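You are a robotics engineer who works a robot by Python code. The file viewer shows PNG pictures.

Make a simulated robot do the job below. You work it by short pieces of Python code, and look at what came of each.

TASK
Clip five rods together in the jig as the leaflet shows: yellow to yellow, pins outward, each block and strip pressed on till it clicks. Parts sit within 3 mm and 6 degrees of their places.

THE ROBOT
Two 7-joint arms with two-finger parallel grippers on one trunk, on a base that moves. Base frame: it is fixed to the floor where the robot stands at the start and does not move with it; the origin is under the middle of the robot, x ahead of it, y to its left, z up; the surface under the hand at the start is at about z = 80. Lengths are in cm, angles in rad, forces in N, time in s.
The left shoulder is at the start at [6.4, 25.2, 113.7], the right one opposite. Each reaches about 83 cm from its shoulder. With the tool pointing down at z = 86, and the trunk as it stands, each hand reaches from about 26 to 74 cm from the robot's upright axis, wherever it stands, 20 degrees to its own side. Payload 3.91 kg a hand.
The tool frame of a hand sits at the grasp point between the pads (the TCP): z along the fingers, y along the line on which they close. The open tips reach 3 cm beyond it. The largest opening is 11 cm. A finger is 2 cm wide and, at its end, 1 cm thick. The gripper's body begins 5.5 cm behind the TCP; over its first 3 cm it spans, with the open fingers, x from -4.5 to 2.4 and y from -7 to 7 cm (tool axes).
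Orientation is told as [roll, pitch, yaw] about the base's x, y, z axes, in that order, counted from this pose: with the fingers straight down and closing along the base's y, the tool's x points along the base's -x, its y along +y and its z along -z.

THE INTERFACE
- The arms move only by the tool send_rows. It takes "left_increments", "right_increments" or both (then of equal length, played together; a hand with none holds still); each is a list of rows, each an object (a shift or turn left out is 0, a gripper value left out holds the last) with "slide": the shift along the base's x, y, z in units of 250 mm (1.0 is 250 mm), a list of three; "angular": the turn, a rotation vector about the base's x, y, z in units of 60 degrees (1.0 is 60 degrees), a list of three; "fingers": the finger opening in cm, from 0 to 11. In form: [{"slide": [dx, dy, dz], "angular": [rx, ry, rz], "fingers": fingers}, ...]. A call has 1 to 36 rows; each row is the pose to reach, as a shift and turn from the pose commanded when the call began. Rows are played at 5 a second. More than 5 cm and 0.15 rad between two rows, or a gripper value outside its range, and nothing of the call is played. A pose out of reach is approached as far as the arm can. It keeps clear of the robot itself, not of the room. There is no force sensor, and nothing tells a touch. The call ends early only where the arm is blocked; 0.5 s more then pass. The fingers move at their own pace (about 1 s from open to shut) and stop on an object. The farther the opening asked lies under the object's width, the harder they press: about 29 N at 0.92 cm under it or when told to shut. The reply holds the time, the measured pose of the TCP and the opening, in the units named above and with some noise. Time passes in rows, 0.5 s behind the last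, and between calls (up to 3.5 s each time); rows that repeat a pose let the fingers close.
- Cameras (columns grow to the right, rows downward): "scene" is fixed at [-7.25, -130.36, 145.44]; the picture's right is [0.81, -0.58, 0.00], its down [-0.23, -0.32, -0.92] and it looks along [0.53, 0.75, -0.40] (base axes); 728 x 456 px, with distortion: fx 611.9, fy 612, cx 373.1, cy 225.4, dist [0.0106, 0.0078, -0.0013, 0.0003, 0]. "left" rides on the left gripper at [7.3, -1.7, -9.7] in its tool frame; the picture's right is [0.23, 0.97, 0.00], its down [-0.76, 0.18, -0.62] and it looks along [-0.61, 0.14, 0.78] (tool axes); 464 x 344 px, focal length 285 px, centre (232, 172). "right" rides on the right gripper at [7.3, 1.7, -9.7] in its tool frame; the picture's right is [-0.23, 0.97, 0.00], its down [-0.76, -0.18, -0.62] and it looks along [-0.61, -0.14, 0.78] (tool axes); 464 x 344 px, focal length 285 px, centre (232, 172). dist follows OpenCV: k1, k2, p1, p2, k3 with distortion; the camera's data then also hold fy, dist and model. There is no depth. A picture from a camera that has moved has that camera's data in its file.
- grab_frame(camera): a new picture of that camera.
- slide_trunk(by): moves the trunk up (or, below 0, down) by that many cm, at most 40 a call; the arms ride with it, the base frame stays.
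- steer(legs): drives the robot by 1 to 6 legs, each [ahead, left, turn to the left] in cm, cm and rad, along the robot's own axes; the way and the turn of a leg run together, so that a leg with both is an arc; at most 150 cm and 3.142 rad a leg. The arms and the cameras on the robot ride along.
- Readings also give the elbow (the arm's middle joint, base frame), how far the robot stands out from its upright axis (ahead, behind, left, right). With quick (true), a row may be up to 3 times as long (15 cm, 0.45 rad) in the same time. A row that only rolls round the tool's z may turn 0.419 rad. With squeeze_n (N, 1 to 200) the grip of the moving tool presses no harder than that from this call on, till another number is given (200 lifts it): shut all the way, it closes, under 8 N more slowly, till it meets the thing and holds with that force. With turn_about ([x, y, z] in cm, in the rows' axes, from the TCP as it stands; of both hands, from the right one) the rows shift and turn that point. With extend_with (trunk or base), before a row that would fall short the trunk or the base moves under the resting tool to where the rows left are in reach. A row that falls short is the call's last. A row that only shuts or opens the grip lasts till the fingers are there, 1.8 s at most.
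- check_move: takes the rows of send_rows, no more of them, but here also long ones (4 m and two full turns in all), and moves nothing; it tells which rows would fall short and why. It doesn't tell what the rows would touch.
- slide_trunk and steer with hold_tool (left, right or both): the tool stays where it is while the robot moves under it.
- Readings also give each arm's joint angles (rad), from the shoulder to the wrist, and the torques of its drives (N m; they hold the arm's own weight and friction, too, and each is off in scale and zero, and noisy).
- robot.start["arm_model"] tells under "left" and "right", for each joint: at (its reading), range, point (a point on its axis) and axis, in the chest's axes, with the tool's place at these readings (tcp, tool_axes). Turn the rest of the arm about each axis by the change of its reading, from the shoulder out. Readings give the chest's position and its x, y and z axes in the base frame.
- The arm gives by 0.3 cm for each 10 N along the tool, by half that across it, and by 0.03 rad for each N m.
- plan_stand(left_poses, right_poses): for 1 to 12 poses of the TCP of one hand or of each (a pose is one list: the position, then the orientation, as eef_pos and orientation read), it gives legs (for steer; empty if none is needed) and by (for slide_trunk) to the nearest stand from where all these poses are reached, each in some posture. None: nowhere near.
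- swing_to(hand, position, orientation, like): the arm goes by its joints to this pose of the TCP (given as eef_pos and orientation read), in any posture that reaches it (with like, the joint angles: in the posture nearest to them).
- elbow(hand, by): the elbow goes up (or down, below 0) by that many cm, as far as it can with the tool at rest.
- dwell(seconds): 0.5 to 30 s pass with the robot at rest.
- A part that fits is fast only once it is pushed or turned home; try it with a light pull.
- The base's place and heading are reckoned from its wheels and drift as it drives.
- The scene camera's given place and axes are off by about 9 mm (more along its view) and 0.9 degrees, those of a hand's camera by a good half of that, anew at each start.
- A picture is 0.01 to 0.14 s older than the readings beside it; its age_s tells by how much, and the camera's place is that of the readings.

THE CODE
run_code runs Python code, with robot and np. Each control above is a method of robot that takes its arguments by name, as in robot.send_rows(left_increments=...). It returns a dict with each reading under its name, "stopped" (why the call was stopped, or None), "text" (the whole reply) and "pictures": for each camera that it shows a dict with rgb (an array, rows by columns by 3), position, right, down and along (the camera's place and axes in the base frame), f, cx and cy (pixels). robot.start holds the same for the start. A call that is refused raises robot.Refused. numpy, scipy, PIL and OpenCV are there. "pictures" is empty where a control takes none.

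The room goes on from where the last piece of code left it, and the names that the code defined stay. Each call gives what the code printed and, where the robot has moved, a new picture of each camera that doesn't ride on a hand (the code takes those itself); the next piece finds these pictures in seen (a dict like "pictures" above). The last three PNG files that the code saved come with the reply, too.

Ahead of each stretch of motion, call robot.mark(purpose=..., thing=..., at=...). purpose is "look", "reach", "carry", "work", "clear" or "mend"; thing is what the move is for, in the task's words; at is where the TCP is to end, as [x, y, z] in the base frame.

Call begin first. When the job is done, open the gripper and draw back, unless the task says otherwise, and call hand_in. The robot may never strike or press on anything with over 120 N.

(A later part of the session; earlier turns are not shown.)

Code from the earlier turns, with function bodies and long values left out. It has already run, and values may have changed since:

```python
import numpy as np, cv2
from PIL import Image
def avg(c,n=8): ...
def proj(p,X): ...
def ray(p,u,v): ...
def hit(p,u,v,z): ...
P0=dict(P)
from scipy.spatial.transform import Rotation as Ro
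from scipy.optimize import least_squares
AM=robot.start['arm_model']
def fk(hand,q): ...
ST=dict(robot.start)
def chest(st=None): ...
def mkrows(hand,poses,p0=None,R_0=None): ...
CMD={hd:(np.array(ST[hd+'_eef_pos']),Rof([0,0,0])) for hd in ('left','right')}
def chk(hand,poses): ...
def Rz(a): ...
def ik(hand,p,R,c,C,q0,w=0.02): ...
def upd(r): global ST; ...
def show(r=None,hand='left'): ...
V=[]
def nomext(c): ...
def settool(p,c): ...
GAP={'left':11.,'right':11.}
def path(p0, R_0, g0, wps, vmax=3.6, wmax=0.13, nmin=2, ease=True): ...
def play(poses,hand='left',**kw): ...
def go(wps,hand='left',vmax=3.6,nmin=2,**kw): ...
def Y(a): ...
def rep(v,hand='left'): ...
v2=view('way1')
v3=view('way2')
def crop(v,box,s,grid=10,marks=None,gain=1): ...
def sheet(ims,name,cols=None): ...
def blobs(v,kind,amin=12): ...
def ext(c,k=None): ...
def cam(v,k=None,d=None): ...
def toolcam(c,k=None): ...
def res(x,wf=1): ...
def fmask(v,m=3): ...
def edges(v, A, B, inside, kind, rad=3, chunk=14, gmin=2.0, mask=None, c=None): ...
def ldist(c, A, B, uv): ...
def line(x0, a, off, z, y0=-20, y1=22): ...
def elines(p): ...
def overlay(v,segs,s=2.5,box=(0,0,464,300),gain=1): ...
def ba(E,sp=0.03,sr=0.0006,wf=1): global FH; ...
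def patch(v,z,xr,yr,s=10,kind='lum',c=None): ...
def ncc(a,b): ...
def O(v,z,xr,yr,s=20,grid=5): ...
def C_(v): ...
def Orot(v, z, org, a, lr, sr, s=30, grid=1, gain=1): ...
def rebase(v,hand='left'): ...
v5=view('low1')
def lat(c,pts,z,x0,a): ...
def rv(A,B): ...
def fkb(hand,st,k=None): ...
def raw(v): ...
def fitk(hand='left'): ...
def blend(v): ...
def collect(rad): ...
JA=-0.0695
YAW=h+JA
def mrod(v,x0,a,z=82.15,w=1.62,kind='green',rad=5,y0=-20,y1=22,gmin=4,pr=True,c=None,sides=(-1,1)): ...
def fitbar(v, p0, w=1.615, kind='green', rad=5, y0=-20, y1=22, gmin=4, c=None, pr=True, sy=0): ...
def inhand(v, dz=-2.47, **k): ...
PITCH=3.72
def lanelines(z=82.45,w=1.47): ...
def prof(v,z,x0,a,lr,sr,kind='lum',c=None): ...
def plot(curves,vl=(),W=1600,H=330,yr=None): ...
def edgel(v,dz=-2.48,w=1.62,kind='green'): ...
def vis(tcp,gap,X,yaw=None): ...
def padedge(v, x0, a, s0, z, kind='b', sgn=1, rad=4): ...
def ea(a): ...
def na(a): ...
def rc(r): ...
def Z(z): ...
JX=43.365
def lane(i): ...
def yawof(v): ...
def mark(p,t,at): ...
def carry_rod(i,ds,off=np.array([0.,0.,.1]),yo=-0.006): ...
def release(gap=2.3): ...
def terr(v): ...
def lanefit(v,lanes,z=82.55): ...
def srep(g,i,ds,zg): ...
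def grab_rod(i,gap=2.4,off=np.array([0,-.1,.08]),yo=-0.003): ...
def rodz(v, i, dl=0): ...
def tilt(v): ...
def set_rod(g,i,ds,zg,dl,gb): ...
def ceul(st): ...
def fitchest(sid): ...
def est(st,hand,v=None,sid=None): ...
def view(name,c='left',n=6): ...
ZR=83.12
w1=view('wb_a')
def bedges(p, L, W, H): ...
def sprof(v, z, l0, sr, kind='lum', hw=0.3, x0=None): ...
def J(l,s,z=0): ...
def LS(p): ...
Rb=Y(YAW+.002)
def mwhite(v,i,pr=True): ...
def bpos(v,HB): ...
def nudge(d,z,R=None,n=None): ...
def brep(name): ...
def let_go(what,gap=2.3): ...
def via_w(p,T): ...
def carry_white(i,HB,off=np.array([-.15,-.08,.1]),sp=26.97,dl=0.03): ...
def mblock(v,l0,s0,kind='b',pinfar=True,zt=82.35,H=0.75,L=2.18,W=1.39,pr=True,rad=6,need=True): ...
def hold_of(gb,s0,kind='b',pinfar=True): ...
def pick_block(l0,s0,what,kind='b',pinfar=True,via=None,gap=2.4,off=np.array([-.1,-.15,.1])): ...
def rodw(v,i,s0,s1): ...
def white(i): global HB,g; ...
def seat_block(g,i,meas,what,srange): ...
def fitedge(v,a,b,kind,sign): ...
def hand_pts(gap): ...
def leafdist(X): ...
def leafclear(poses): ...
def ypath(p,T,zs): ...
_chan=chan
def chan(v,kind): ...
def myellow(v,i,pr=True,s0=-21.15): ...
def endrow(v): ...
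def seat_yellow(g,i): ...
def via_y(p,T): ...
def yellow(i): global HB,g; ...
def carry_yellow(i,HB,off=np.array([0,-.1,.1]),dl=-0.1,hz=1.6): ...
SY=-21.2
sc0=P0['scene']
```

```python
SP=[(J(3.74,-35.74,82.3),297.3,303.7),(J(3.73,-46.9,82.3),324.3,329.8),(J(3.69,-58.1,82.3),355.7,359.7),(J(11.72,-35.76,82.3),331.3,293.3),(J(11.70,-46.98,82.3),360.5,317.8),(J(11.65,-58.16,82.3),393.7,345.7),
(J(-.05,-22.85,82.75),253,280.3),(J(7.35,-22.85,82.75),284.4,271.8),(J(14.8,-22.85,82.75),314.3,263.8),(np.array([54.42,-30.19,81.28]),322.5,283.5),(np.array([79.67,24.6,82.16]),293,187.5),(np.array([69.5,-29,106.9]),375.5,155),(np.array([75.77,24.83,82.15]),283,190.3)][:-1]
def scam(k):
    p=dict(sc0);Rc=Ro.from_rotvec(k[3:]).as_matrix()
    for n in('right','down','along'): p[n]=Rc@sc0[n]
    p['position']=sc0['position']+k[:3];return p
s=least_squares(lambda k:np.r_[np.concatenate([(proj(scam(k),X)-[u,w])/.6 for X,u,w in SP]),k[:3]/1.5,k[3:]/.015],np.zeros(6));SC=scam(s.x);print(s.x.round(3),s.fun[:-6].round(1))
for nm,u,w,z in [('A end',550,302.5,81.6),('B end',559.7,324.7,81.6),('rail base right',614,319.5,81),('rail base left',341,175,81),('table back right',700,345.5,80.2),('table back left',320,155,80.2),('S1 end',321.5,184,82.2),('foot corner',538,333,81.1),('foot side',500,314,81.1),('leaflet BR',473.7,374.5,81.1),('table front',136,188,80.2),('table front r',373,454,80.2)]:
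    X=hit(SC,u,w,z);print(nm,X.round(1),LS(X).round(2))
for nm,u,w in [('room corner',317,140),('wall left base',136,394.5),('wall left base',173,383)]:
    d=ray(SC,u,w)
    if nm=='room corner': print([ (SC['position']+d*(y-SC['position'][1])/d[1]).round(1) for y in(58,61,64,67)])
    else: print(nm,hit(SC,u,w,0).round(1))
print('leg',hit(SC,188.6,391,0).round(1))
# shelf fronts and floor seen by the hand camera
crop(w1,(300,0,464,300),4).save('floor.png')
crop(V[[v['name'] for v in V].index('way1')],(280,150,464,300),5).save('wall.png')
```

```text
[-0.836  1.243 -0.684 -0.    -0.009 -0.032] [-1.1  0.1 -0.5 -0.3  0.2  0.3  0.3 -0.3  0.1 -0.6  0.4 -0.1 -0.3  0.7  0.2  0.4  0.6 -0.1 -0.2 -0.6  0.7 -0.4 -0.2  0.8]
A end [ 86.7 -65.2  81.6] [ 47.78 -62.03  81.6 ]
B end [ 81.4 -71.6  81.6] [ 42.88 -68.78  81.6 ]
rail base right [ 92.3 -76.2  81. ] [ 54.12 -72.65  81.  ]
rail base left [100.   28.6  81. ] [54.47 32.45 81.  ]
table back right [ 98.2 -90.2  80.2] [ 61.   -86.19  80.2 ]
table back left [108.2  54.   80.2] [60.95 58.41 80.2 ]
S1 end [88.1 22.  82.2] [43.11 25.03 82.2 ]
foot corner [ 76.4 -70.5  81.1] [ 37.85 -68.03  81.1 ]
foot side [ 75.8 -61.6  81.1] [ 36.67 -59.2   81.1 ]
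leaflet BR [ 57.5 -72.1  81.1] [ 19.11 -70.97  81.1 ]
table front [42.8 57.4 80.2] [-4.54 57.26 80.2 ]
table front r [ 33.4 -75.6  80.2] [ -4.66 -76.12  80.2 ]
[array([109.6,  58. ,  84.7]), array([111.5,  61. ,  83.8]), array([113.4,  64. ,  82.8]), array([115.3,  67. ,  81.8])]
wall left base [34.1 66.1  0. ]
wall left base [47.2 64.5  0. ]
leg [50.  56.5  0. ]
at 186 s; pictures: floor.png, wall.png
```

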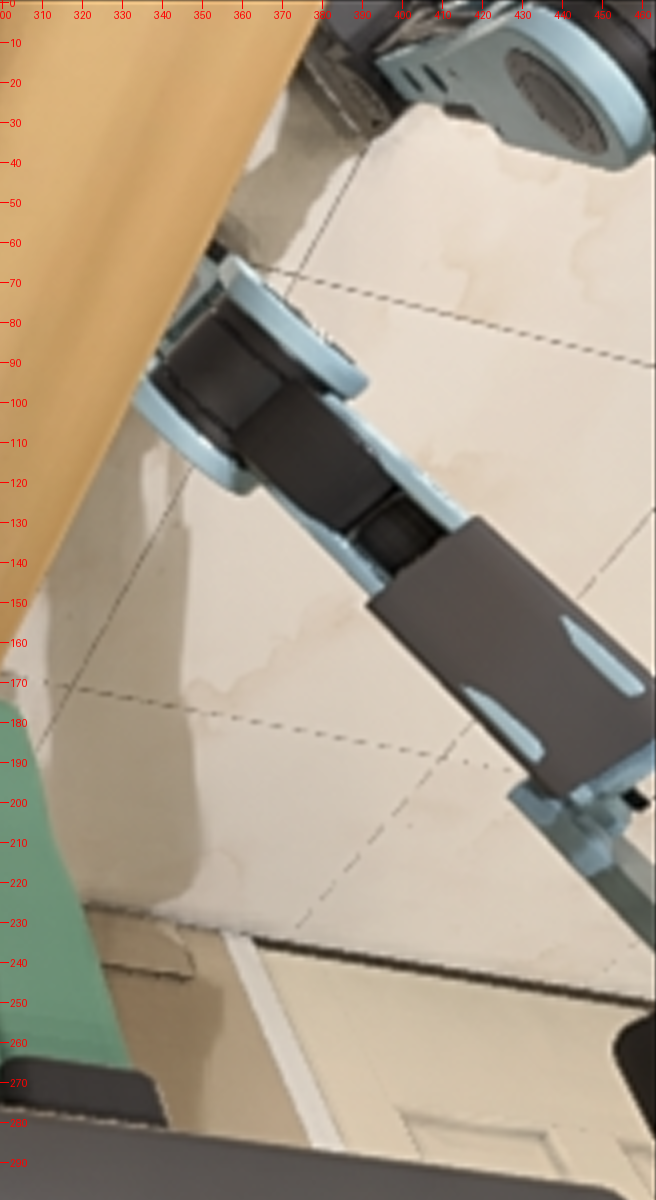

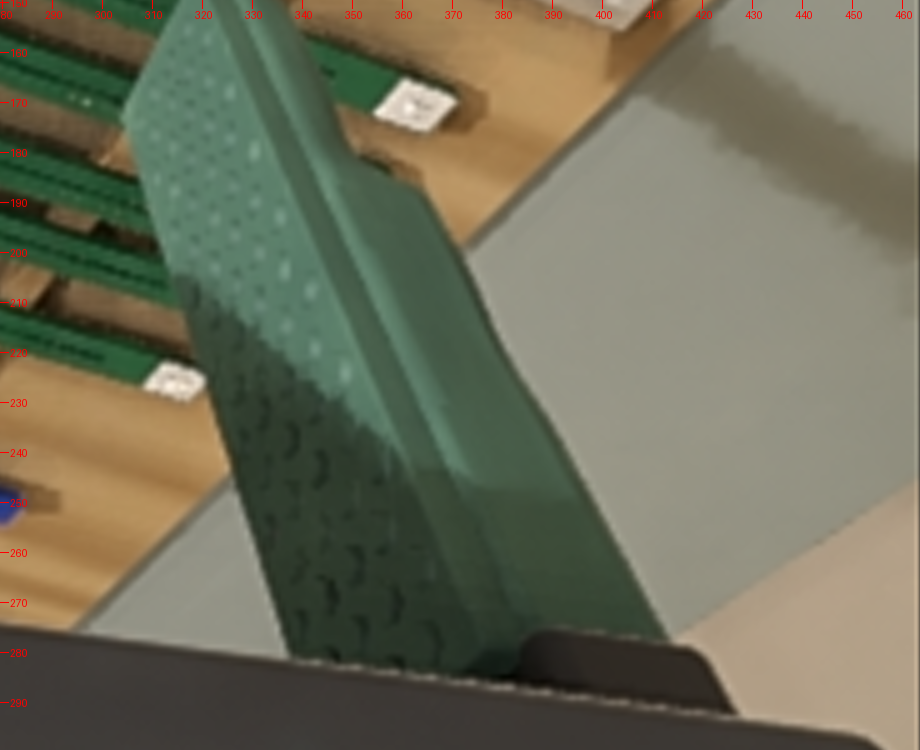

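```python
tc=toolcam('left')
def onplane(u,w,x=1.0):
    d=ray(tc,u,w);return tc['position']+d*(x-tc['position'][0])/d[0]
for nm,u,w in [('tip in',197.6,119.2),('tip out',173,121),('step low',167.5,148),('step',155.5,149),('mid',147.3,179),('upper',141,197),('root',125,234)]:
    X=onplane(u,w);print(nm,'thickness %.2f  height over tip %.2f'%(-X[1]-1.52,3-X[2]))
crop(v5,(105,105,215,265),7).save('fing.png')
lo,hi=np.array(AM['left']['range']).T
cl=np.array([4.3,0,114.43]);Cl=Ro.from_euler('y',0.4703).as_matrix()
def standof(l,y,hd):
    x=JX+l/np.cos(JA)-y*np.tan(JA);Rr=Rz(np.radians(hd));return Rr@cl+[x,y,0],Rr@Cl,x
def segclear(pts):
    t=np.linspace(0,1,12)[:,None]
    return min(leafdist(pts[1]+(pts[3]-pts[1])*t).min(),leafdist(pts[3]+(pts[5]-pts[3])*t).min())
def ikm(p,R,c,C,q0):
    pc=C.T@(np.array(p)-c);Rc=C.T@R
    def f(q):
        t,Rq,_,_=fk('left',q);m=np.minimum(q-lo,hi-q)
        return np.r_[t-pc,20*rv(Rq,Rc),.02*(q-q0),.5*np.clip(.3-m,0,None)]
    s=least_squares(f,q0,bounds=(lo,hi),max_nfev=50);q=s.x
    return q,np.linalg.norm(s.fun[:6]),np.minimum(q-lo,hi-q).min(),c+fk('left',q)[2]@C.T
TT={'S1':J(43.6,2.8,84.9),'A':J(47.7,-24.2,84.3),'B':J(41.6,-28.5,84.3),'C':J(51.8,-12,84.9),'D':J(52,-4,84.7),'L1+15':J(0,18,87),'L1+15up':J(0,18,89.5),'L2+17':J(3.72,20.4,87),'L3+12':J(7.4,15,87),'L4':J(11.2,2.9,87),'L5':J(14.9,2.9,87)}
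for l,y,hd in [(-29.5,-28,-35),(-29.5,-26,-45),(-29.5,-20,-52),(-29.5,-28,-52)]:
    c,C,x=standof(l,y,hd);print('stand',round(x,1),y,hd,'shoulder',(c+C@[2,25.2,0]).round(1))
    for k,p in TT.items():
        q,e,m,pts=ikm(p,Rb,c,C,np.array([1.6,1.8,-1.2,1.5,-1.5,1.3,-1.2]))
        print('   ',k.ljust(8),'err %.2f margin %.2f'%(e,m),q.round(2),'elbow',pts[3].round(),'d %.1f'%np.linalg.norm(pts[5]-pts[1]),'leaf %.1f'%segclear(pts))
```

```text
tip in thickness 0.12  height over tip 0.02
tip out thickness 1.19  height over tip 0.64
step low thickness 1.07  height over tip 2.76
step thickness 1.50  height over tip 2.97
mid thickness 1.42  height over tip 4.74
upper thickness 1.42  height over tip 5.62
root thickness 1.50  height over tip 7.09
stand 11.8 -28 -35 shoulder [ 31.3 -10.8 113.5]
    S1       err 0.00 margin 0.61 [ 1.6   1.31 -1.28  1.11 -1.61  1.39 -1.24] elbow [ 58.   9. 109.] d 57.6 leaf 32.8
    A        err 0.00 margin 0.45 [ 1.67  0.68 -1.07  0.81 -1.95  1.56 -0.96] elbow [ 64. -10. 105.] d 61.2 leaf 12.7
    B        err 0.00 margin 0.51 [ 1.73  0.79 -1.34  1.19 -1.78  1.49 -0.65] elbow [ 64.  -7. 106.] d 56.4 leaf 9.6
    C        err 0.00 margin 0.39 [ 1.77  0.72 -1.15  0.43 -1.87  1.48 -1.35] elbow [ 64. -10. 107.] d 63.8 leaf 18.1
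    D        err 0.16 margin 0.17 [ 1.8   0.74 -1.18  0.2  -1.83  1.44 -1.59] elbow [ 64.  -9. 108.] d 64.3 leaf 20.4
    L1+15    err 0.00 margin 0.15 [ 0.65  2.42 -1.81  2.27 -0.16  0.14 -2.63] elbow [ 41.  12. 136.] d 32.6 leaf 40.7
    L1+15up  err 0.00 margin 0.07 [ 0.62  2.5  -1.8   2.28 -0.07  0.2  -2.71] elbow [ 40.  10. 138.] d 32.1 leaf 40.7
    L2+17    err 0.00 margin 0.18 [ 0.71  2.39 -1.75  2.14 -0.46  0.26 -2.27] elbow [ 41.  13. 135.] d 36.2 leaf 40.7
    L3+12    err 0.00 margin 0.18 [ 0.88  2.38 -1.6   2.24 -1.24  0.41 -1.4 ] elbow [ 38.  15. 134.] d 33.4 leaf 40.7
    L4       err 0.00 margin 0.08 [ 1.46  2.18 -1.56  2.44 -1.73  1.01 -0.72] elbow [ 37.  21. 123.] d 27.8 leaf 33.7
    L5       err 0.00 margin 0.18 [ 1.51  2.09 -1.53  2.33 -1.68  1.09 -0.75] elbow [ 39.  21. 121.] d 30.9 leaf 32.4
stand 12.0 -26 -45 shoulder [ 34.1 -12.5 113.5]
    S1       err 0.00 margin 0.75 [ 1.47  1.59 -1.33  1.27 -1.45  1.26 -1.2 ] elbow [ 59.  10. 113.] d 55.2 leaf 33.1
    A        err 0.00 margin 0.50 [ 1.61  1.   -1.15  1.08 -1.8   1.5  -0.82] elbow [ 66.  -7. 106.] d 58.1 leaf 14.6
    B        err 0.00 margin 0.51 [ 1.6   1.05 -1.22  1.38 -1.78  1.49 -0.55] elbow [ 66.  -6. 106.] d 53.3 leaf 10.5
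    C        err 0.00 margin 0.56 [ 1.66  1.11 -1.24  0.84 -1.68  1.45 -1.15] elbow [ 66.  -4. 108.] d 60.9 leaf 22.0
    D        err 0.00 margin 0.59 [ 1.65  1.2  -1.29  0.74 -1.6   1.41 -1.33] elbow [ 65.  -1. 109.] d 61.8 leaf 26.4
    L1+15    err 0.00 margin 0.07 [ 0.88  2.5  -2.16  2.25 -0.17  0.15 -2.72] elbow [ 42.  11. 136.] d 33.1 leaf 37.8
    L1+15up  err 0.01 margin 0.00 [ 0.82  2.57 -2.12  2.27 -0.11  0.21 -2.77] elbow [ 41.   9. 138.] d 32.6 leaf 37.8
    L2+17    err 0.00 margin 0.13 [ 0.83  2.44 -2.07  2.13 -0.08  0.24 -2.72] elbow [ 44.  11. 135.] d 36.4 leaf 37.8
    L3+12    err 0.00 margin 0.15 [ 0.65  2.41 -1.84  2.25  0.05  0.15 -2.68] elbow [ 48.   8. 136.] d 33.1 leaf 37.8
    L4       err 0.00 margin 0.03 [ 1.04  2.39 -1.59  2.49 -1.74  0.57 -0.67] elbow [ 43.  14. 132.] d 26.4 leaf 33.7
    L5       err 0.00 margin 0.13 [ 1.28  2.32 -1.59  2.39 -1.65  0.8  -0.76] elbow [ 42.  17. 128.] d 29.2 leaf 32.4
stand 12.4 -20 -52 shoulder [ 36.   -9.3 113.5]
    S1       err 0.00 margin 0.83 [ 1.46  1.73 -1.41  1.41 -1.41  1.18 -1.08] elbow [ 61.  13. 115.] d 52.7 leaf 33.7
    A        err 0.00 margin 0.55 [ 1.63  1.1  -1.24  1.14 -1.72  1.45 -0.71] elbow [ 69.  -5. 107.] d 57.2 leaf 15.9
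    B        err 0.00 margin 0.54 [ 1.61  1.11 -1.26  1.4  -1.74  1.46 -0.46] elbow [ 68.  -4. 107.] d 52.8 leaf 11.2
    C        err 0.00 margin 0.60 [ 1.63  1.25 -1.28  0.98 -1.62  1.41 -1.01] elbow [ 68.  -0. 109.] d 59.3 leaf 24.1
    D        err 0.00 margin 0.64 [ 1.56  1.36 -1.27  0.94 -1.54  1.37 -1.17] elbow [ 67.   3. 110.] d 59.8 leaf 29.2
    L1+15    err 0.00 margin 0.14 [ 0.48  2.27 -2.23  2.38 -1.59 -0.48 -1.17] elbow [ 56.   9. 133.] d 29.5 leaf 37.9
    L1+15up  err 1.13 margin 0.00 [ 0.8   2.57 -2.24  2.38  0.16  0.12 -3.  ] elbow [ 45.  11. 138.] d 29.5 leaf 37.9
    L2+17    err 0.00 margin 0.05 [ 0.9   2.52 -2.22  2.26 -0.09  0.14 -2.72] elbow [ 45.  14. 136.] d 32.8 leaf 37.9
    L3+12    err 0.00 margin 0.09 [ 0.76  2.47 -1.99  2.38 -0.33  0.04 -2.3 ] elbow [ 49.  11. 137.] d 29.5 leaf 37.9
    L4       err 1.78 margin 0.00 [ 0.4   2.42 -1.43  2.51 -2.6   0.04  0.41] elbow [ 56.   4. 136.] d 25.6 leaf 34.2
    L5       err 0.00 margin 0.02 [ 1.11  2.37 -1.59  2.49 -1.75  0.64 -0.53] elbow [ 48.  17. 131.] d 26.1 leaf 32.4
stand 11.8 -28 -52 shoulder [ 35.4 -17.3 113.5]
    S1       err 0.00 margin 0.77 [ 1.5   1.79 -1.53  1.27 -1.29  1.14 -1.32] elbow [ 59.   6. 116.] d 55.2 leaf 32.0
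    A        err 0.00 margin 0.62 [ 1.59  1.29 -1.29  1.23 -1.64  1.39 -0.8 ] elbow [ 67.  -7. 109.] d 55.7 leaf 14.7
    B        err 0.00 margin 0.62 [ 1.57  1.32 -1.29  1.52 -1.68  1.39 -0.54] elbow [ 67.  -6. 109.] d 50.5 leaf 10.4
    C        err 0.00 margin 0.64 [ 1.56  1.37 -1.27  0.96 -1.54  1.37 -1.16] elbow [ 66.  -4. 110.] d 59.6 leaf 21.7
    D        err 0.00 margin 0.67 [ 1.49  1.44 -1.28  0.82 -1.45  1.34 -1.37] elbow [ 65.  -3. 110.] d 61.1 leaf 25.5
    L1+15    err 0.01 margin 0.00 [ 1.04  2.57 -2.39  2.1  -0.13  0.26 -2.83] elbow [ 41.   8. 135.] d 37.2 leaf 34.8
    L1+15up  err 0.36 margin 0.00 [ 0.93  2.57 -2.36  2.11  0.07  0.32 -3.  ] elbow [ 43.   6. 137.] d 36.9 leaf 34.8
    L2+17    err 0.00 margin 0.06 [ 1.04  2.5  -2.32  1.98 -0.15  0.35 -2.75] elbow [ 43.   8. 134.] d 40.3 leaf 34.8
    L3+12    err 0.00 margin 0.11 [ 0.86  2.45 -2.15  2.12 -0.02  0.24 -2.72] elbow [ 47.   5. 135.] d 36.5 leaf 34.8
    L4       err 0.00 margin 0.10 [ 0.6   2.44 -1.74  2.42 -1.08  0.02 -1.35] elbow [ 52.   0. 137.] d 28.4 leaf 33.7
    L5       err 0.00 margin 0.15 [ 0.62  2.42 -1.65  2.33 -0.88  0.13 -1.48] elbow [ 52.   0. 136.] d 30.8 leaf 32.4
at 186 s; pictures: fing.png
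```

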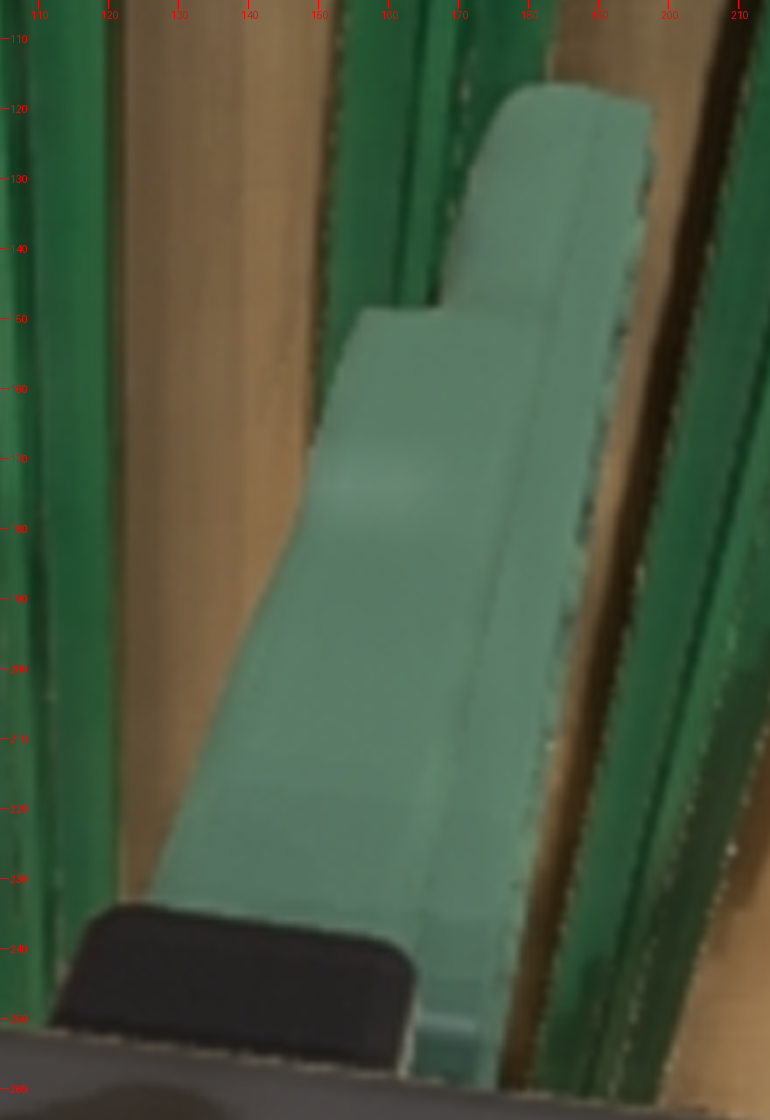

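```python
cN,CN=chest();cN=np.array([5.03,-31.46,114.43]);CN=Ro.from_matrix(CN).as_matrix()
def trystand(l,y,hd,seq):
    c,C,x=standof(l,y,hd);M=CN@C.T
    out=[]
    for nm,pts in seq.items():
        poses=[(np.array([55,-5,92.]),Rb,None)]+[(cN+M@(p-c),M@Rb,None) for p in pts]
        t=robot.check_move(left_increments=mkrows('left',poses))['text']
        out.append('   '+nm+': '+t[:150].replace('left hand would fall short','SHORT'))
    print('stand',round(x,1),y,hd,(c+C@[2,25.2,0]).round(1));print('\n'.join(out))
def job(l,s_,i,d): return [J(l-3,s_,89),J(l,s_,84.3),J(l,s_,89),J(i*PITCH+4,2.9+d,89.5),J(i*PITCH,2.9+d,88),J(i*PITCH,2.9+d,85.5),J(i*PITCH,2.9,88),J(i*PITCH,2.9,86),J(i*PITCH+3,2.9,89),J(l-3,s_,89)]
def job2(l,s_,i,d): j=job(l,s_,i,d);return j[:6]+[j[3],j[-1]]
for st in [(-29.5,-36,-42),(-29.5,-31,-36),(-29.5,-28,-30),(-29.5,-38,-32)]:
    trystand(*st,{'D>5':job(52,-16.5,4,0),'C>4':job(51.8,-20,3,0),'S1>3':job(43.6,2.8,2,0),'A>2':job2(47.7,-22.2,1,17),'B>1':job2(41.6,-28.5,0,17.5),'centre 2':[J(8,3,89),J(3.72,2.9,88),J(3.72,2.9,86)],'centre 1':[J(8,3,89),J(0,2.9,88),J(0,2.9,86)]})
```

```text
stand 11.3 -36 -42 [ 32.7 -21.3 113.5]
   D>5: every row is in reach
   C>4: every row is in reach
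   S1>3: every row is in reach
   A>2: every row is in reach
   B>1: every row is in reach
   centre 2: every row is in reach
   centre 1: every row is in reach
stand 11.6 -31 -36 [ 31.4 -14.2 113.5]
   D>5: every row is in reach
   C>4: every row is in reach
   S1>3: every row is in reach
   A>2: every row is in reach
   B>1: every row is in reach
   centre 2: SHORT: row 3, 4 (row 3: joint 4 at its end (1 is at the shoulder); short by 2.8 cm and 0.0 rad; the last pose is in reach with th
   centre 1: SHORT: row 3, 4 (row 3: joint 4 at its end (1 is at the shoulder); short by 6.5 cm and 0.0 rad; the last pose is in reach with th
stand 11.8 -28 -30 [ 29.7  -9.2 113.5]
   D>5: SHORT: row 3, 4 (row 3: the arm is stretched; short by 2.6 cm and 0.0 rad; another posture of the arm reaches the last pose; with
   C>4: SHORT: row 3, 4 (row 3: the arm is stretched; short by 2.9 cm and 0.0 rad; another posture of the arm reaches the last pose; with
   S1>3: SHORT: row 6, 8 (row 6: joint 4 at its end (1 is at the shoulder); short by 1.1 cm and 0.0 rad; another posture of the arm reache
   A>2: every row is in reach
   B>1: every row is in reach
   centre 2: SHORT: row 2, 3, 4 (row 2: joint 4 at its end (1 is at the shoulder); short by 0.8 cm and 0.0 rad; the last pose is in reach with
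   centre 1: SHORT: row 2, 3, 4 (row 2: joint 4 at its end (1 is at the shoulder); short by 0.8 cm and 0.0 rad; the last pose is in reach with
stand 11.1 -38 -32 [ 29.7 -19.9 113.5]
   D>5: SHORT: row 3, 4 (row 3: the arm is stretched; short by 1.2 cm and 0.0 rad; another posture of the arm reaches the last pose; with
   C>4: SHORT: row 3 (row 3: the arm is stretched; short by 0.7 cm and 0.0 rad; another posture of the arm reaches the last pose; with ex
   S1>3: every row is in reach
   A>2: every row is in reach
   B>1: every row is in reach
   centre 2: every row is in reach
   centre 1: every row is in reach
at 186 s; pictures: scene
```

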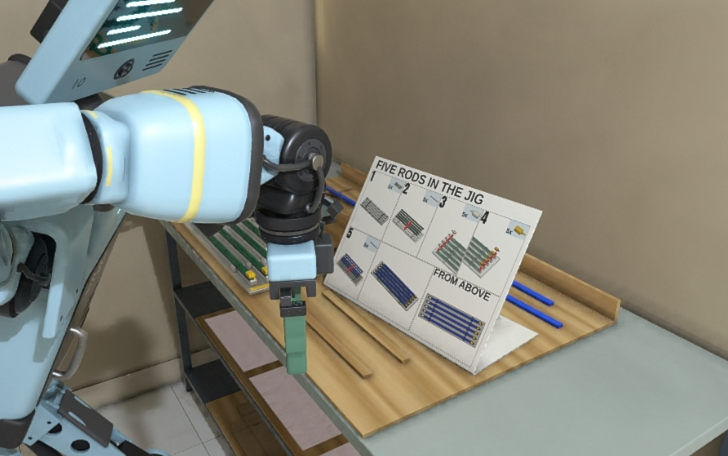

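```python
def swivels(p,c,C):
    # best posture by wrist bend and joint room
    best=None
    for q0 in ([1.6,2.1,-1.5,2.,-1.5,1.1,-1.],[1.0,2.4,-1.7,2.2,-1.2,.6,-1.3]):
        q0=np.array(q0);pc=C.T@(p-c);Rc=C.T@Rb
        def f(q):
            t,Rq,_,_=fk('left',q);m=np.minimum(q-lo,hi-q)
            return np.r_[t-pc,20*rv(Rq,Rc),.01*(q-q0),1.*np.clip(.12-m,0,None),.1*min(q[5]-.9,0)]
        s=least_squares(f,q0,bounds=(lo,hi),max_nfev=80)
        if best is None or s.cost<best.cost: best=s
    q=best.x;return 'err %.2f room %.2f j6 %.2f j5 %.2f j2 %.2f j4 %.2f'%(np.linalg.norm(best.fun[:6]),np.minimum(q-lo,hi-q).min(),q[5],q[4],q[1],q[3])
for st in [(-29.5,-36,-42),(-29.5,-35,-38),(-29.5,-38,-29)]:
    c,C,x=standof(*st);print(st,round(x,1),(c+C@[2,25.2,0]).round(1))
    for i in range(5): print('  lane',i+1,'| middle:',swivels(J(i*PITCH,2.9,87),c,C),'| +17:',swivels(J(i*PITCH,19.9,87),c,C))
    print('  d to picks',[round(float(np.linalg.norm(p+Z(19)-(c+C@[2,25.2,0]))),1) for p in (J(43.6,2.8,84.9),J(51.8,-20,84.9),J(52.5,-16.5,84.7),J(47.7,-22,84.3))])
```

```text
(-29.5, -36, -42) 11.3 [ 32.7 -21.3 113.5]
  lane 1 | middle: err 0.00 room 0.07 j6 -0.03 j5 -0.99 j2 2.46 j4 2.44 | +17: err 0.00 room 0.12 j6 0.45 j5 -0.34 j2 2.45 j4 1.84
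  lane 2 | middle: err 0.00 room 0.09 j6 0.15 j5 -1.38 j2 2.47 j4 2.39 | +17: err 0.00 room 0.11 j6 0.53 j5 -0.62 j2 2.45 j4 1.80
  lane 3 | middle: err 0.00 room 0.09 j6 0.39 j5 -1.41 j2 2.47 j4 2.33 | +17: err 0.00 room 0.12 j6 0.67 j5 -0.89 j2 2.45 j4 1.75
  lane 4 | middle: err 0.00 room 0.11 j6 0.74 j5 -1.50 j2 2.45 j4 2.25 | +17: err 0.00 room 0.12 j6 0.89 j5 -1.16 j2 2.45 j4 1.68
  lane 5 | middle: err 0.00 room 0.17 j6 0.99 j5 -1.55 j2 2.39 j4 2.16 | +17: err 0.00 room 0.22 j6 0.90 j5 -1.10 j2 2.35 j4 1.60
  d to picks [59.1, 61.8, 62.7, 57.8]
(-29.5, -35, -38) 11.4 [ 31.7 -18.9 113.5]
  lane 1 | middle: err 0.01 room 0.01 j6 0.15 j5 -2.05 j2 2.47 j4 2.50 | +17: err 0.00 room 0.11 j6 0.44 j5 -0.59 j2 2.45 j4 1.92
  lane 2 | middle: err 0.00 room 0.07 j6 0.40 j5 -1.66 j2 2.47 j4 2.44 | +17: err 0.00 room 0.11 j6 0.58 j5 -0.89 j2 2.45 j4 1.88
  lane 3 | middle: err 0.00 room 0.11 j6 0.78 j5 -1.63 j2 2.45 j4 2.37 | +17: err 0.00 room 0.12 j6 0.80 j5 -1.16 j2 2.45 j4 1.82
  lane 4 | middle: err 0.00 room 0.19 j6 0.98 j5 -1.62 j2 2.38 j4 2.29 | +17: err 0.00 room 0.19 j6 0.89 j5 -1.21 j2 2.38 j4 1.75
  lane 5 | middle: err 0.00 room 0.29 j6 1.02 j5 -1.58 j2 2.28 j4 2.19 | +17: err 0.00 room 0.25 j6 1.06 j5 -1.34 j2 2.32 j4 1.67
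  d to picks [59.2, 62.9, 63.7, 59.0]
(-29.5, -38, -29) 11.1 [ 28.7 -18.9 113.5]
  lane 1 | middle: err 0.00 room 0.06 j6 0.77 j5 -1.71 j2 2.45 j4 2.45 | +17: err 0.00 room 0.12 j6 0.87 j5 -1.28 j2 2.45 j4 1.88
  lane 2 | middle: err 0.00 room 0.13 j6 0.98 j5 -1.68 j2 2.37 j4 2.38 | +17: err 0.00 room 0.21 j6 0.89 j5 -1.27 j2 2.36 j4 1.83
  lane 3 | middle: err 0.00 room 0.21 j6 1.02 j5 -1.64 j2 2.27 j4 2.30 | +17: err 0.00 room 0.30 j6 0.89 j5 -1.22 j2 2.27 j4 1.76
  lane 4 | middle: err 0.00 room 0.31 j6 1.06 j5 -1.61 j2 2.17 j4 2.21 | +17: err 0.00 room 0.37 j6 1.11 j5 -1.39 j2 2.20 j4 1.68
  lane 5 | middle: err 0.00 room 0.41 j6 1.11 j5 -1.58 j2 2.07 j4 2.10 | +17: err 0.00 room 0.47 j6 1.14 j5 -1.37 j2 2.10 j4 1.58
  d to picks [62.0, 65.8, 66.6, 61.9]
at 186 s; pictures: none, as the robot has not moved
```

```python
import inspect
g=robot.grab_frame(camera='scene')
Image.fromarray(g['pictures']['scene']['rgb']).resize((1456,912),Image.LANCZOS).save('t_sc_a.png')
v=view('st0')
Image.fromarray(np.clip(v['rgb'],0,255).astype(np.uint8)).resize((928,688),Image.LANCZOS).save('t_l_a.png')
print(g['text'])
```

```text
taken
at 186 s; pictures: t_sc_a.png, t_l_a.png
```

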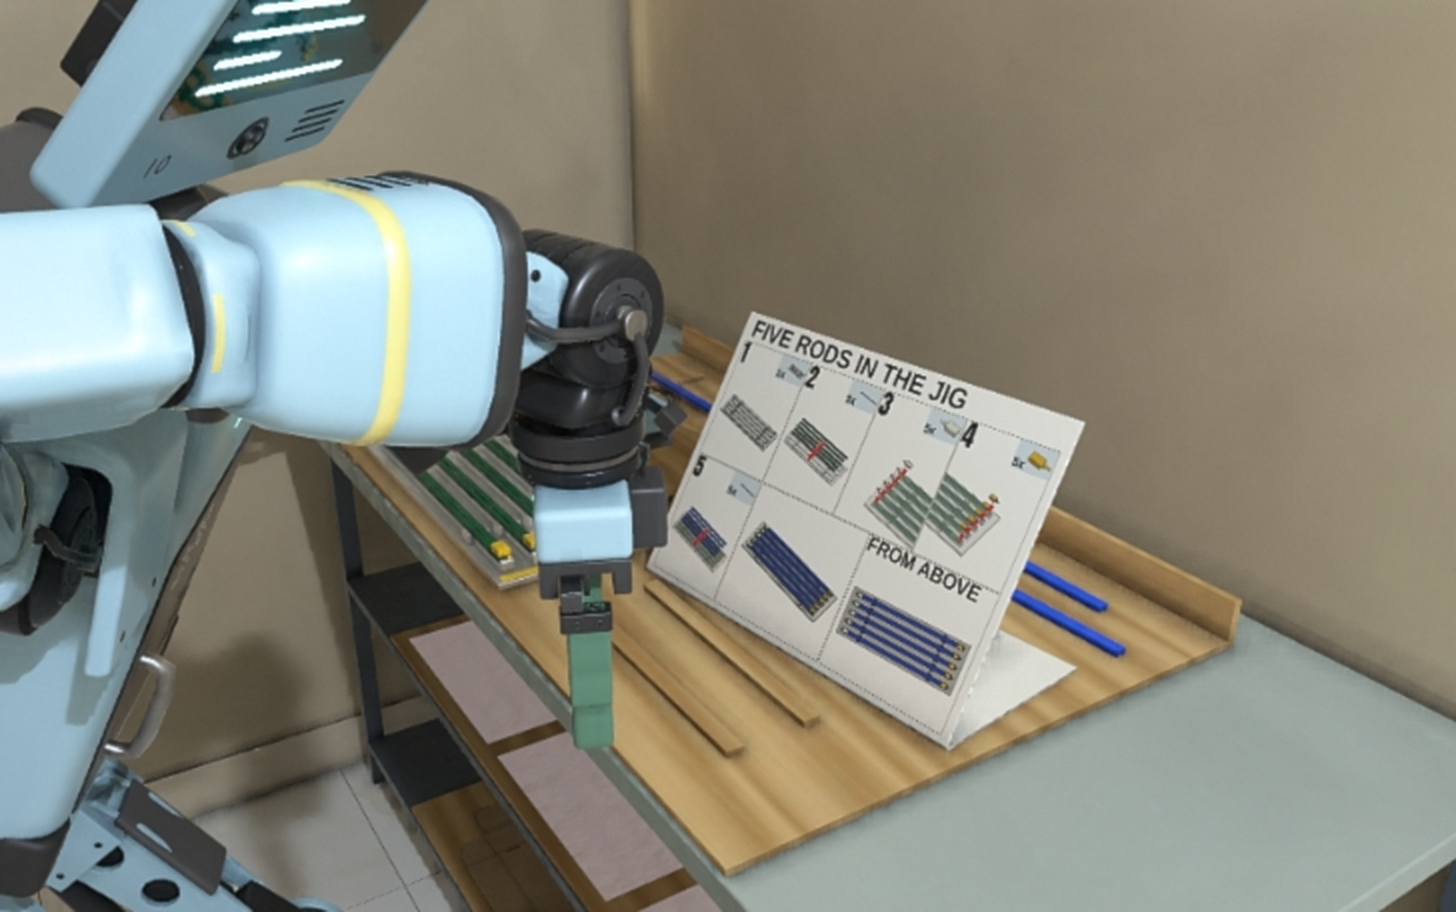

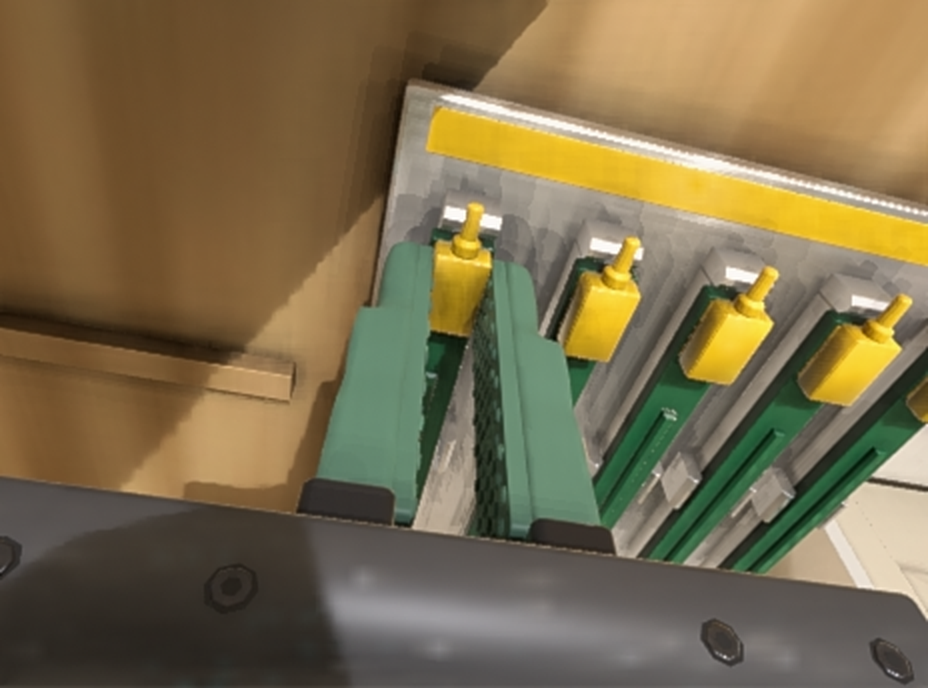

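```python
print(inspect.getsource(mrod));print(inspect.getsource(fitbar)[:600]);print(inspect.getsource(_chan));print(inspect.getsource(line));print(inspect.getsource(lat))
print([(i,v['name'],v['tcp'].round(0).tolist()) for i,v in enumerate(V) if v['cam']=='left' and v['tcp'][2]>90])
print([(i,v['name'],v['cam']) for i,v in enumerate(V) if v['cam']!='left'])
ims=[Image.fromarray(v['rgb']).resize((696,516),Image.LANCZOS) for v in V if v['cam']=='left' and v['tcp'][2]>95][:6]
sheet(ims,'t_old1.png',3)
s0=avg('scene',8);sheet([crop(s0,(315,150,550,380),5,grid=0)],'t_leaf.png')
```

```text
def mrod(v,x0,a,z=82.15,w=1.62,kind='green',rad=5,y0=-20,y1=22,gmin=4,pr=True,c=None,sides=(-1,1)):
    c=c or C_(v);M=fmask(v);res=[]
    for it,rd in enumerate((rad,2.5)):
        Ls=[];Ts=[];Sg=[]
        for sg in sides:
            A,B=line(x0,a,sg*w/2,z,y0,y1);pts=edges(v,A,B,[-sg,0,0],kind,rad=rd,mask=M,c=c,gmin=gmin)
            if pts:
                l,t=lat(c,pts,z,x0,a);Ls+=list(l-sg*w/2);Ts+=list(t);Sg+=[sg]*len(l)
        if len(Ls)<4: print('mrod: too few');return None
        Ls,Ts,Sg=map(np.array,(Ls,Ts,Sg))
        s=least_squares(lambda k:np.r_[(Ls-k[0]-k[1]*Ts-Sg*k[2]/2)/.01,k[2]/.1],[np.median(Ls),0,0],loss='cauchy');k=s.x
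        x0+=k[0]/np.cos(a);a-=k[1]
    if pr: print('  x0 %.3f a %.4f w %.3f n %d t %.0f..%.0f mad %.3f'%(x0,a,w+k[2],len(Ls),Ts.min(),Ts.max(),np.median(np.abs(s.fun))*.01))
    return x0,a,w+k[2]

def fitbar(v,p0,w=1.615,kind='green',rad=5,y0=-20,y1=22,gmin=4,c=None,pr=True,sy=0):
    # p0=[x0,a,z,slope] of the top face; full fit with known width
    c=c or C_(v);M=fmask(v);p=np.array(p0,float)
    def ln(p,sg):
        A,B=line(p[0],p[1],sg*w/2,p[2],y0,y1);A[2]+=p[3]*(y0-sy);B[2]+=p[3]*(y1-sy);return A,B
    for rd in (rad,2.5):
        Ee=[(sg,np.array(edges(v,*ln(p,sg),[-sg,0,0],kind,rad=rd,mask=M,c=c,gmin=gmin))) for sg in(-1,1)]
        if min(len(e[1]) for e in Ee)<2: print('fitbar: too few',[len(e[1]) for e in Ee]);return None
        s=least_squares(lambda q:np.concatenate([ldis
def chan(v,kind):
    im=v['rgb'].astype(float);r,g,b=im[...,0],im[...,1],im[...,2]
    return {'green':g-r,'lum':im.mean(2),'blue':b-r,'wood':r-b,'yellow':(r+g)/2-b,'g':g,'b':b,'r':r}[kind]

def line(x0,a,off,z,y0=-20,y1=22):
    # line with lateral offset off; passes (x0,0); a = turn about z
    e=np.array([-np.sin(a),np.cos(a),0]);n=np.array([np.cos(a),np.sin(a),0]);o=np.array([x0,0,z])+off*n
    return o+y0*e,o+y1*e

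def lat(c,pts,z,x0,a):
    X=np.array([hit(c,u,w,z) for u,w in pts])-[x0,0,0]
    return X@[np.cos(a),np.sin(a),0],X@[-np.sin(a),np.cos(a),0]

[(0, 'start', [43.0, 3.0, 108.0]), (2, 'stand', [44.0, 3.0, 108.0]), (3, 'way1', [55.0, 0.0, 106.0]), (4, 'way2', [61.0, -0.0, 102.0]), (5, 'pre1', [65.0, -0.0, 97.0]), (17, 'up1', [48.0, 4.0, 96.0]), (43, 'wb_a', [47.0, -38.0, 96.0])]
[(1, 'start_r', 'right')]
at 186 s; pictures: t_leaf.png
```

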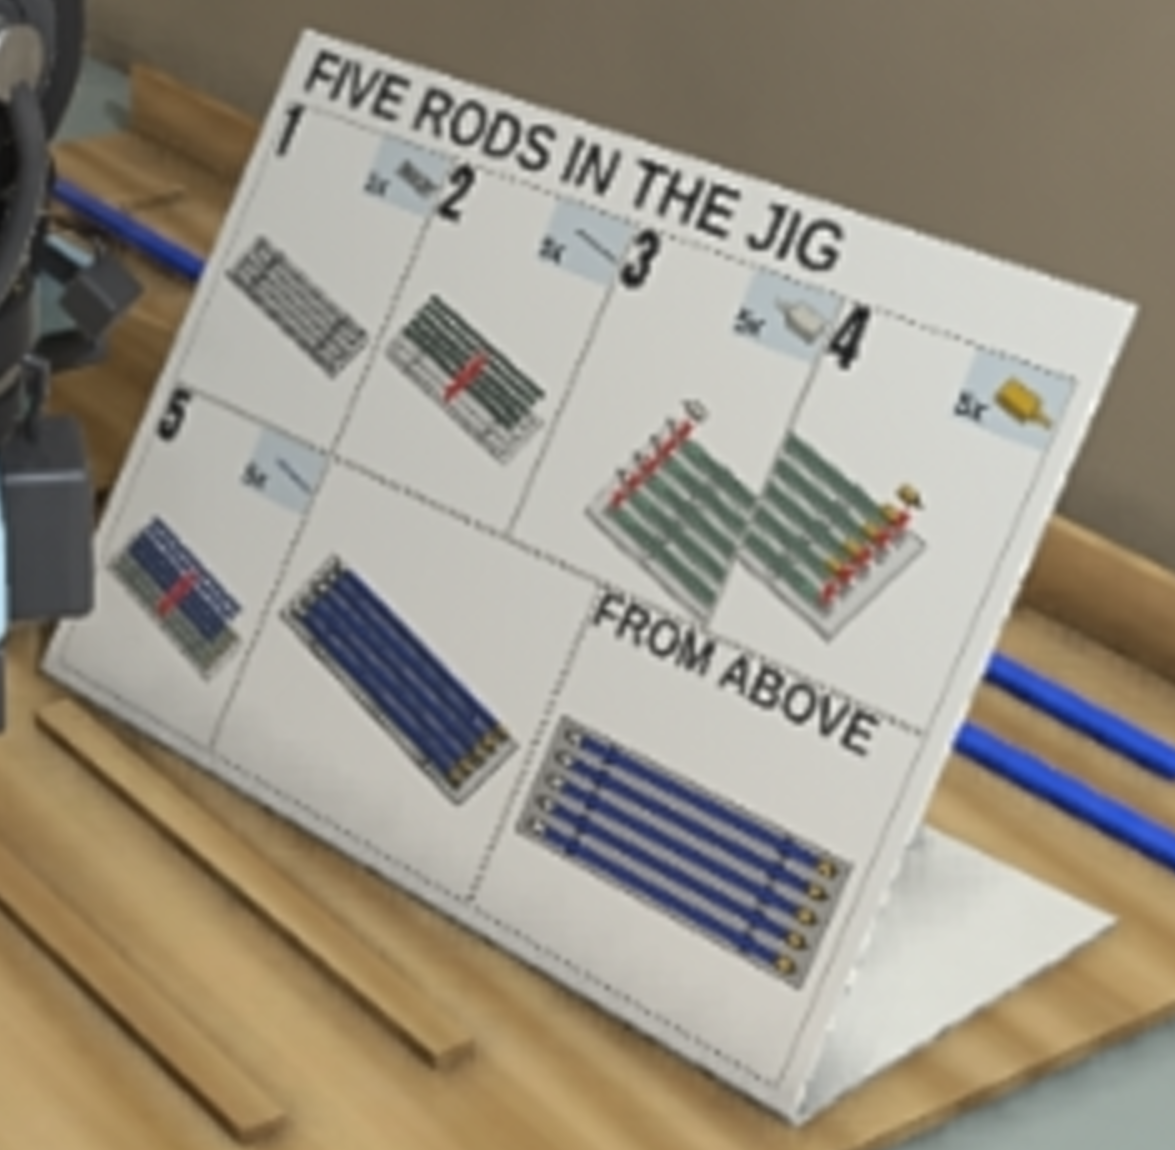

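```python
for k,i in enumerate((2,4,17)):
    Image.fromarray(V[i]['rgb']).resize((1160,860),Image.LANCZOS).save('t_oldv%d.png'%k)
```

```text
at 186 s; pictures: t_oldv0.png, t_oldv1.png, t_oldv2.png
```

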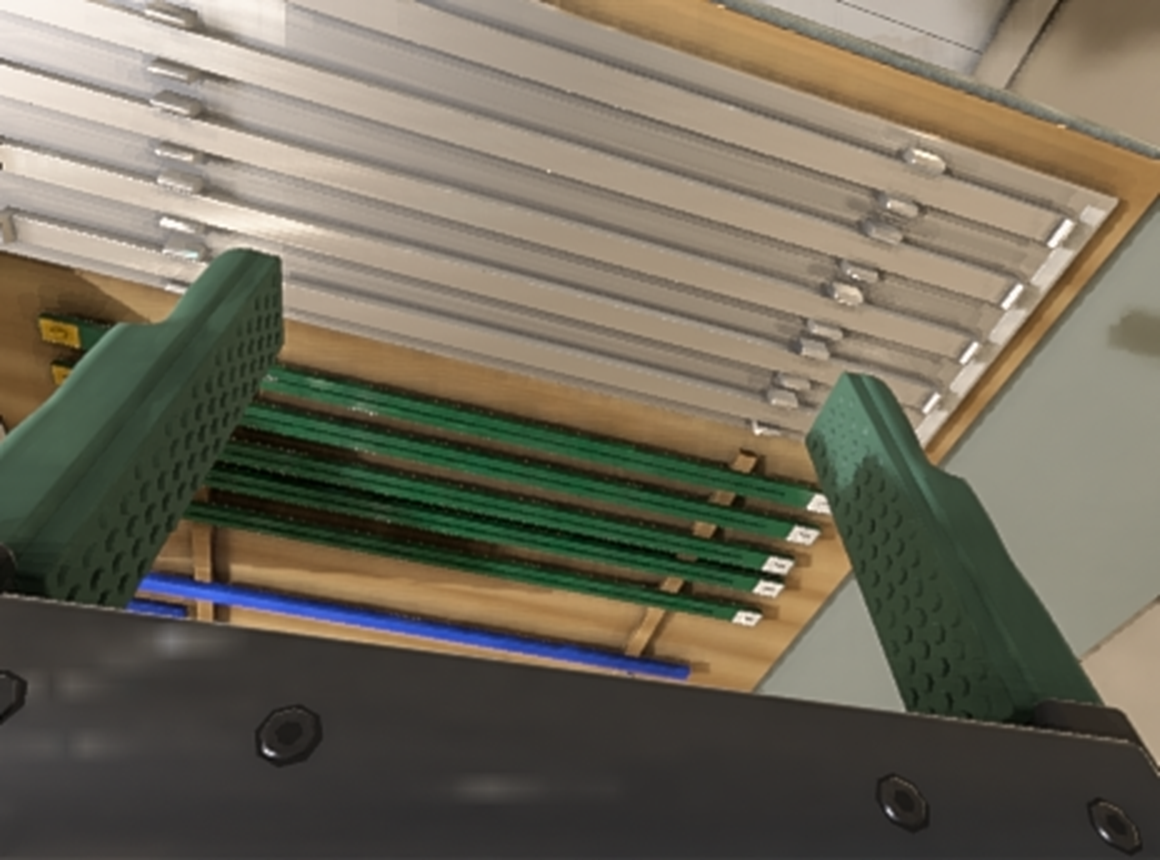

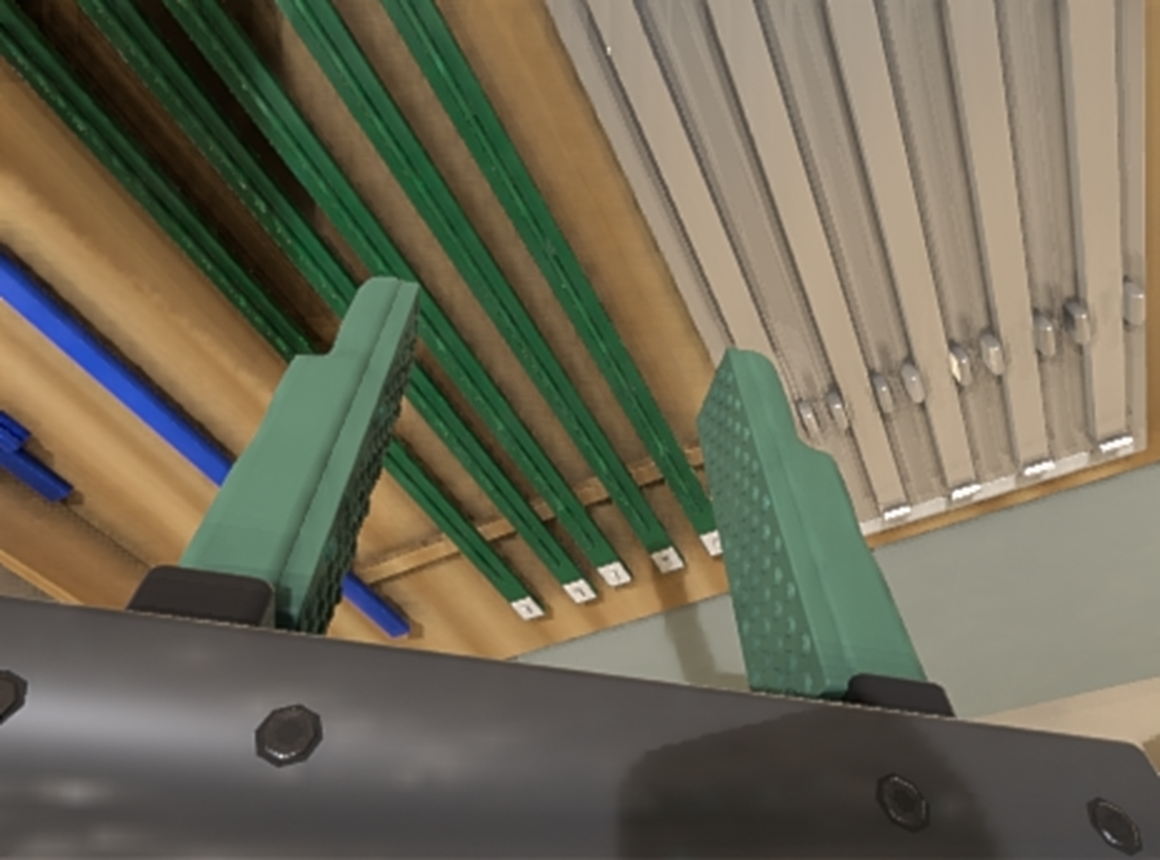

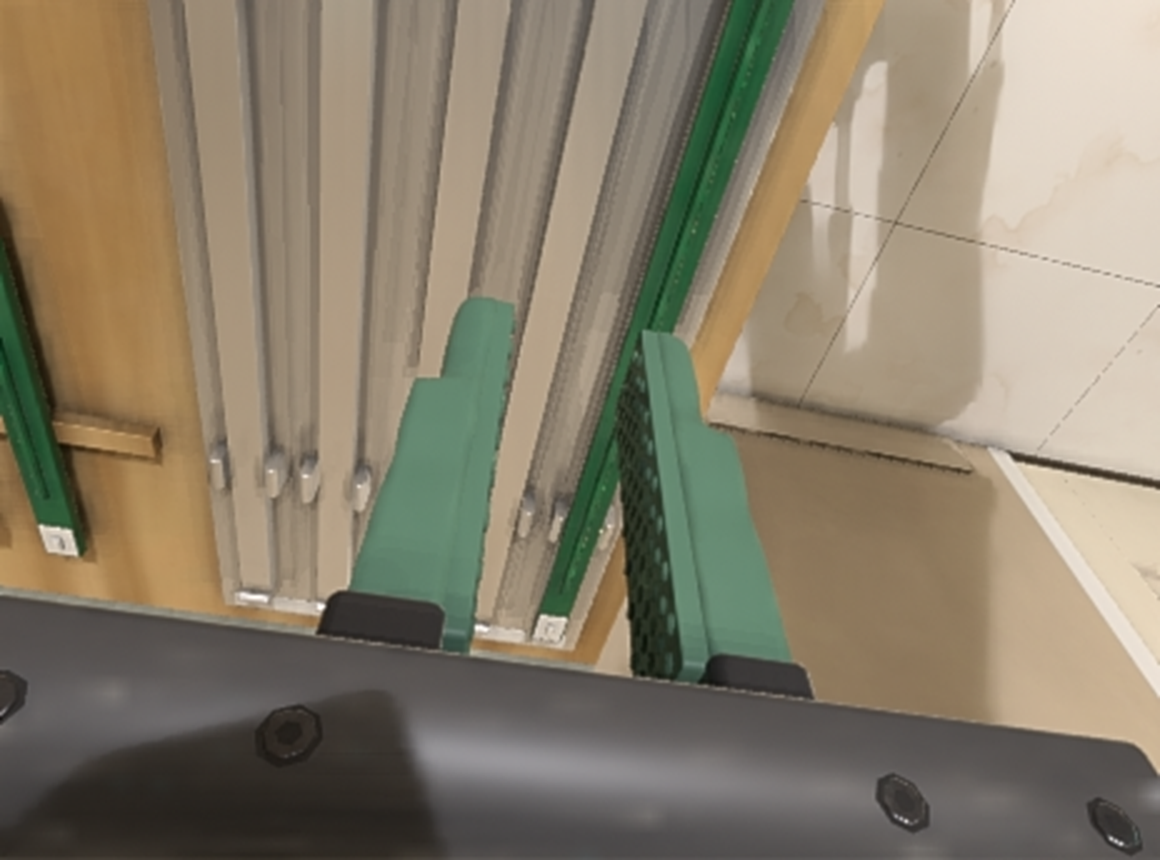

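```python
def land(legs,p=None):
    x,y,th=p or ST['robot x, y, heading']
    for a,b,t in legs:
        if abs(t)<1e-6: dx,dy=a,b
        else: dx,dy=(a*np.sin(t)-b*(1-np.cos(t)))/t,(a*(1-np.cos(t))+b*np.sin(t))/t
        x+=dx*np.cos(th)-dy*np.sin(th);y+=dx*np.sin(th)+dy*np.cos(th);th+=t
    return x,y,th
for ls in ([(43.6,2.8)],[(43.6,2.8),(47.7,-22)],[(53.6,-16.5)],[(53.6,-16.5),(43.6,2.8),(11,2.8)],[(57,-16.5)],[(43.6,2.8),(0,2.8),(47.7,-22)]):
    ps=[list(J(l,s,85))+[0,0,YAW] for l,s in ls]
    r=robot.plan_stand(left_poses=ps)
    if r.get('legs') is not None:
        x,y,th=land(r['legs']);print(ls,r['legs'],r.get('by'),'-> %.1f %.1f %.1f deg, l %.1f'%(x,y,np.degrees(th),LS([x,y,0])[0]))
    else: print(ls,r['text'][:200])
print(robot.start['text'][:1500])
```

```text
[(43.6, 2.8)] [[0.0, 22.5, 0.0], [0.0, 0.0, -0.524]] 0.0 -> 11.9 -8.9 -58.6 deg, l -30.7
[(43.6, 2.8), (47.7, -22)] [[7.5, 7.5, 0.0], [0.0, 0.0, -0.524]] -10.0 -> 11.4 -25.7 -58.6 deg, l -30.1
[(53.6, -16.5)] [[7.5, 7.5, 0.0], [0.0, 0.0, -0.524]] -10.0 -> 11.4 -25.7 -58.6 deg, l -30.1
[(53.6, -16.5), (43.6, 2.8), (11, 2.8)] [[7.5, 7.5, 0.0], [0.0, 0.0, -0.524]] -10.0 -> 11.4 -25.7 -58.6 deg, l -30.1
[(57, -16.5)] legs: None
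by: None
[(43.6, 2.8), (0, 2.8), (47.7, -22)] [[7.5, 7.5, 0.0], [0.0, 0.0, -0.524]] -20.0 -> 11.4 -25.7 -58.6 deg, l -30.1
time_s: 0.0
left_eef_pos: [43.2, 2.85, 107.78]
left_orientation: [-0.001, -0.001, 0.0]
left_finger_gap: 11.0
left_joint angles: [2.234, 0.314, -1.398, 1.782, -1.337, 1.756, -1.637]
left_joint torques: [18.63, 0.14, 8.45, -1.08, -0.09, 0.01, -0.01]
left_elbow: [38.19, 32.78, 120.64]
right_eef_pos: [40.08, -33.2, 108.97]
right_orientation: [-0.001, 0.001, -0.002]
right_finger_gap: 11.01
right_joint angles: [0.148, 2.203, 0.492, 2.086, 2.142, -1.367, 0.714]
right_joint torques: [7.72, 7.64, 5.29, -4.48, 0.05, 0.04, -0.08]
right_elbow: [15.42, -51.2, 132.48]
trunk travel left (down, up): [-40.0, 11.4]
robot x, y, heading: [0.13, -0.08, -0.003]
stands out: [48.1, 29.1, 38.7, 59.3]
chest position: [4.43, 0.03, 114.58]
chest axes: [[0.8926, 0.0, -0.4508], [0.0, 1.0, 0.0], [0.4508, 0.0, 0.8926]]
at 186 s; pictures: scene
```

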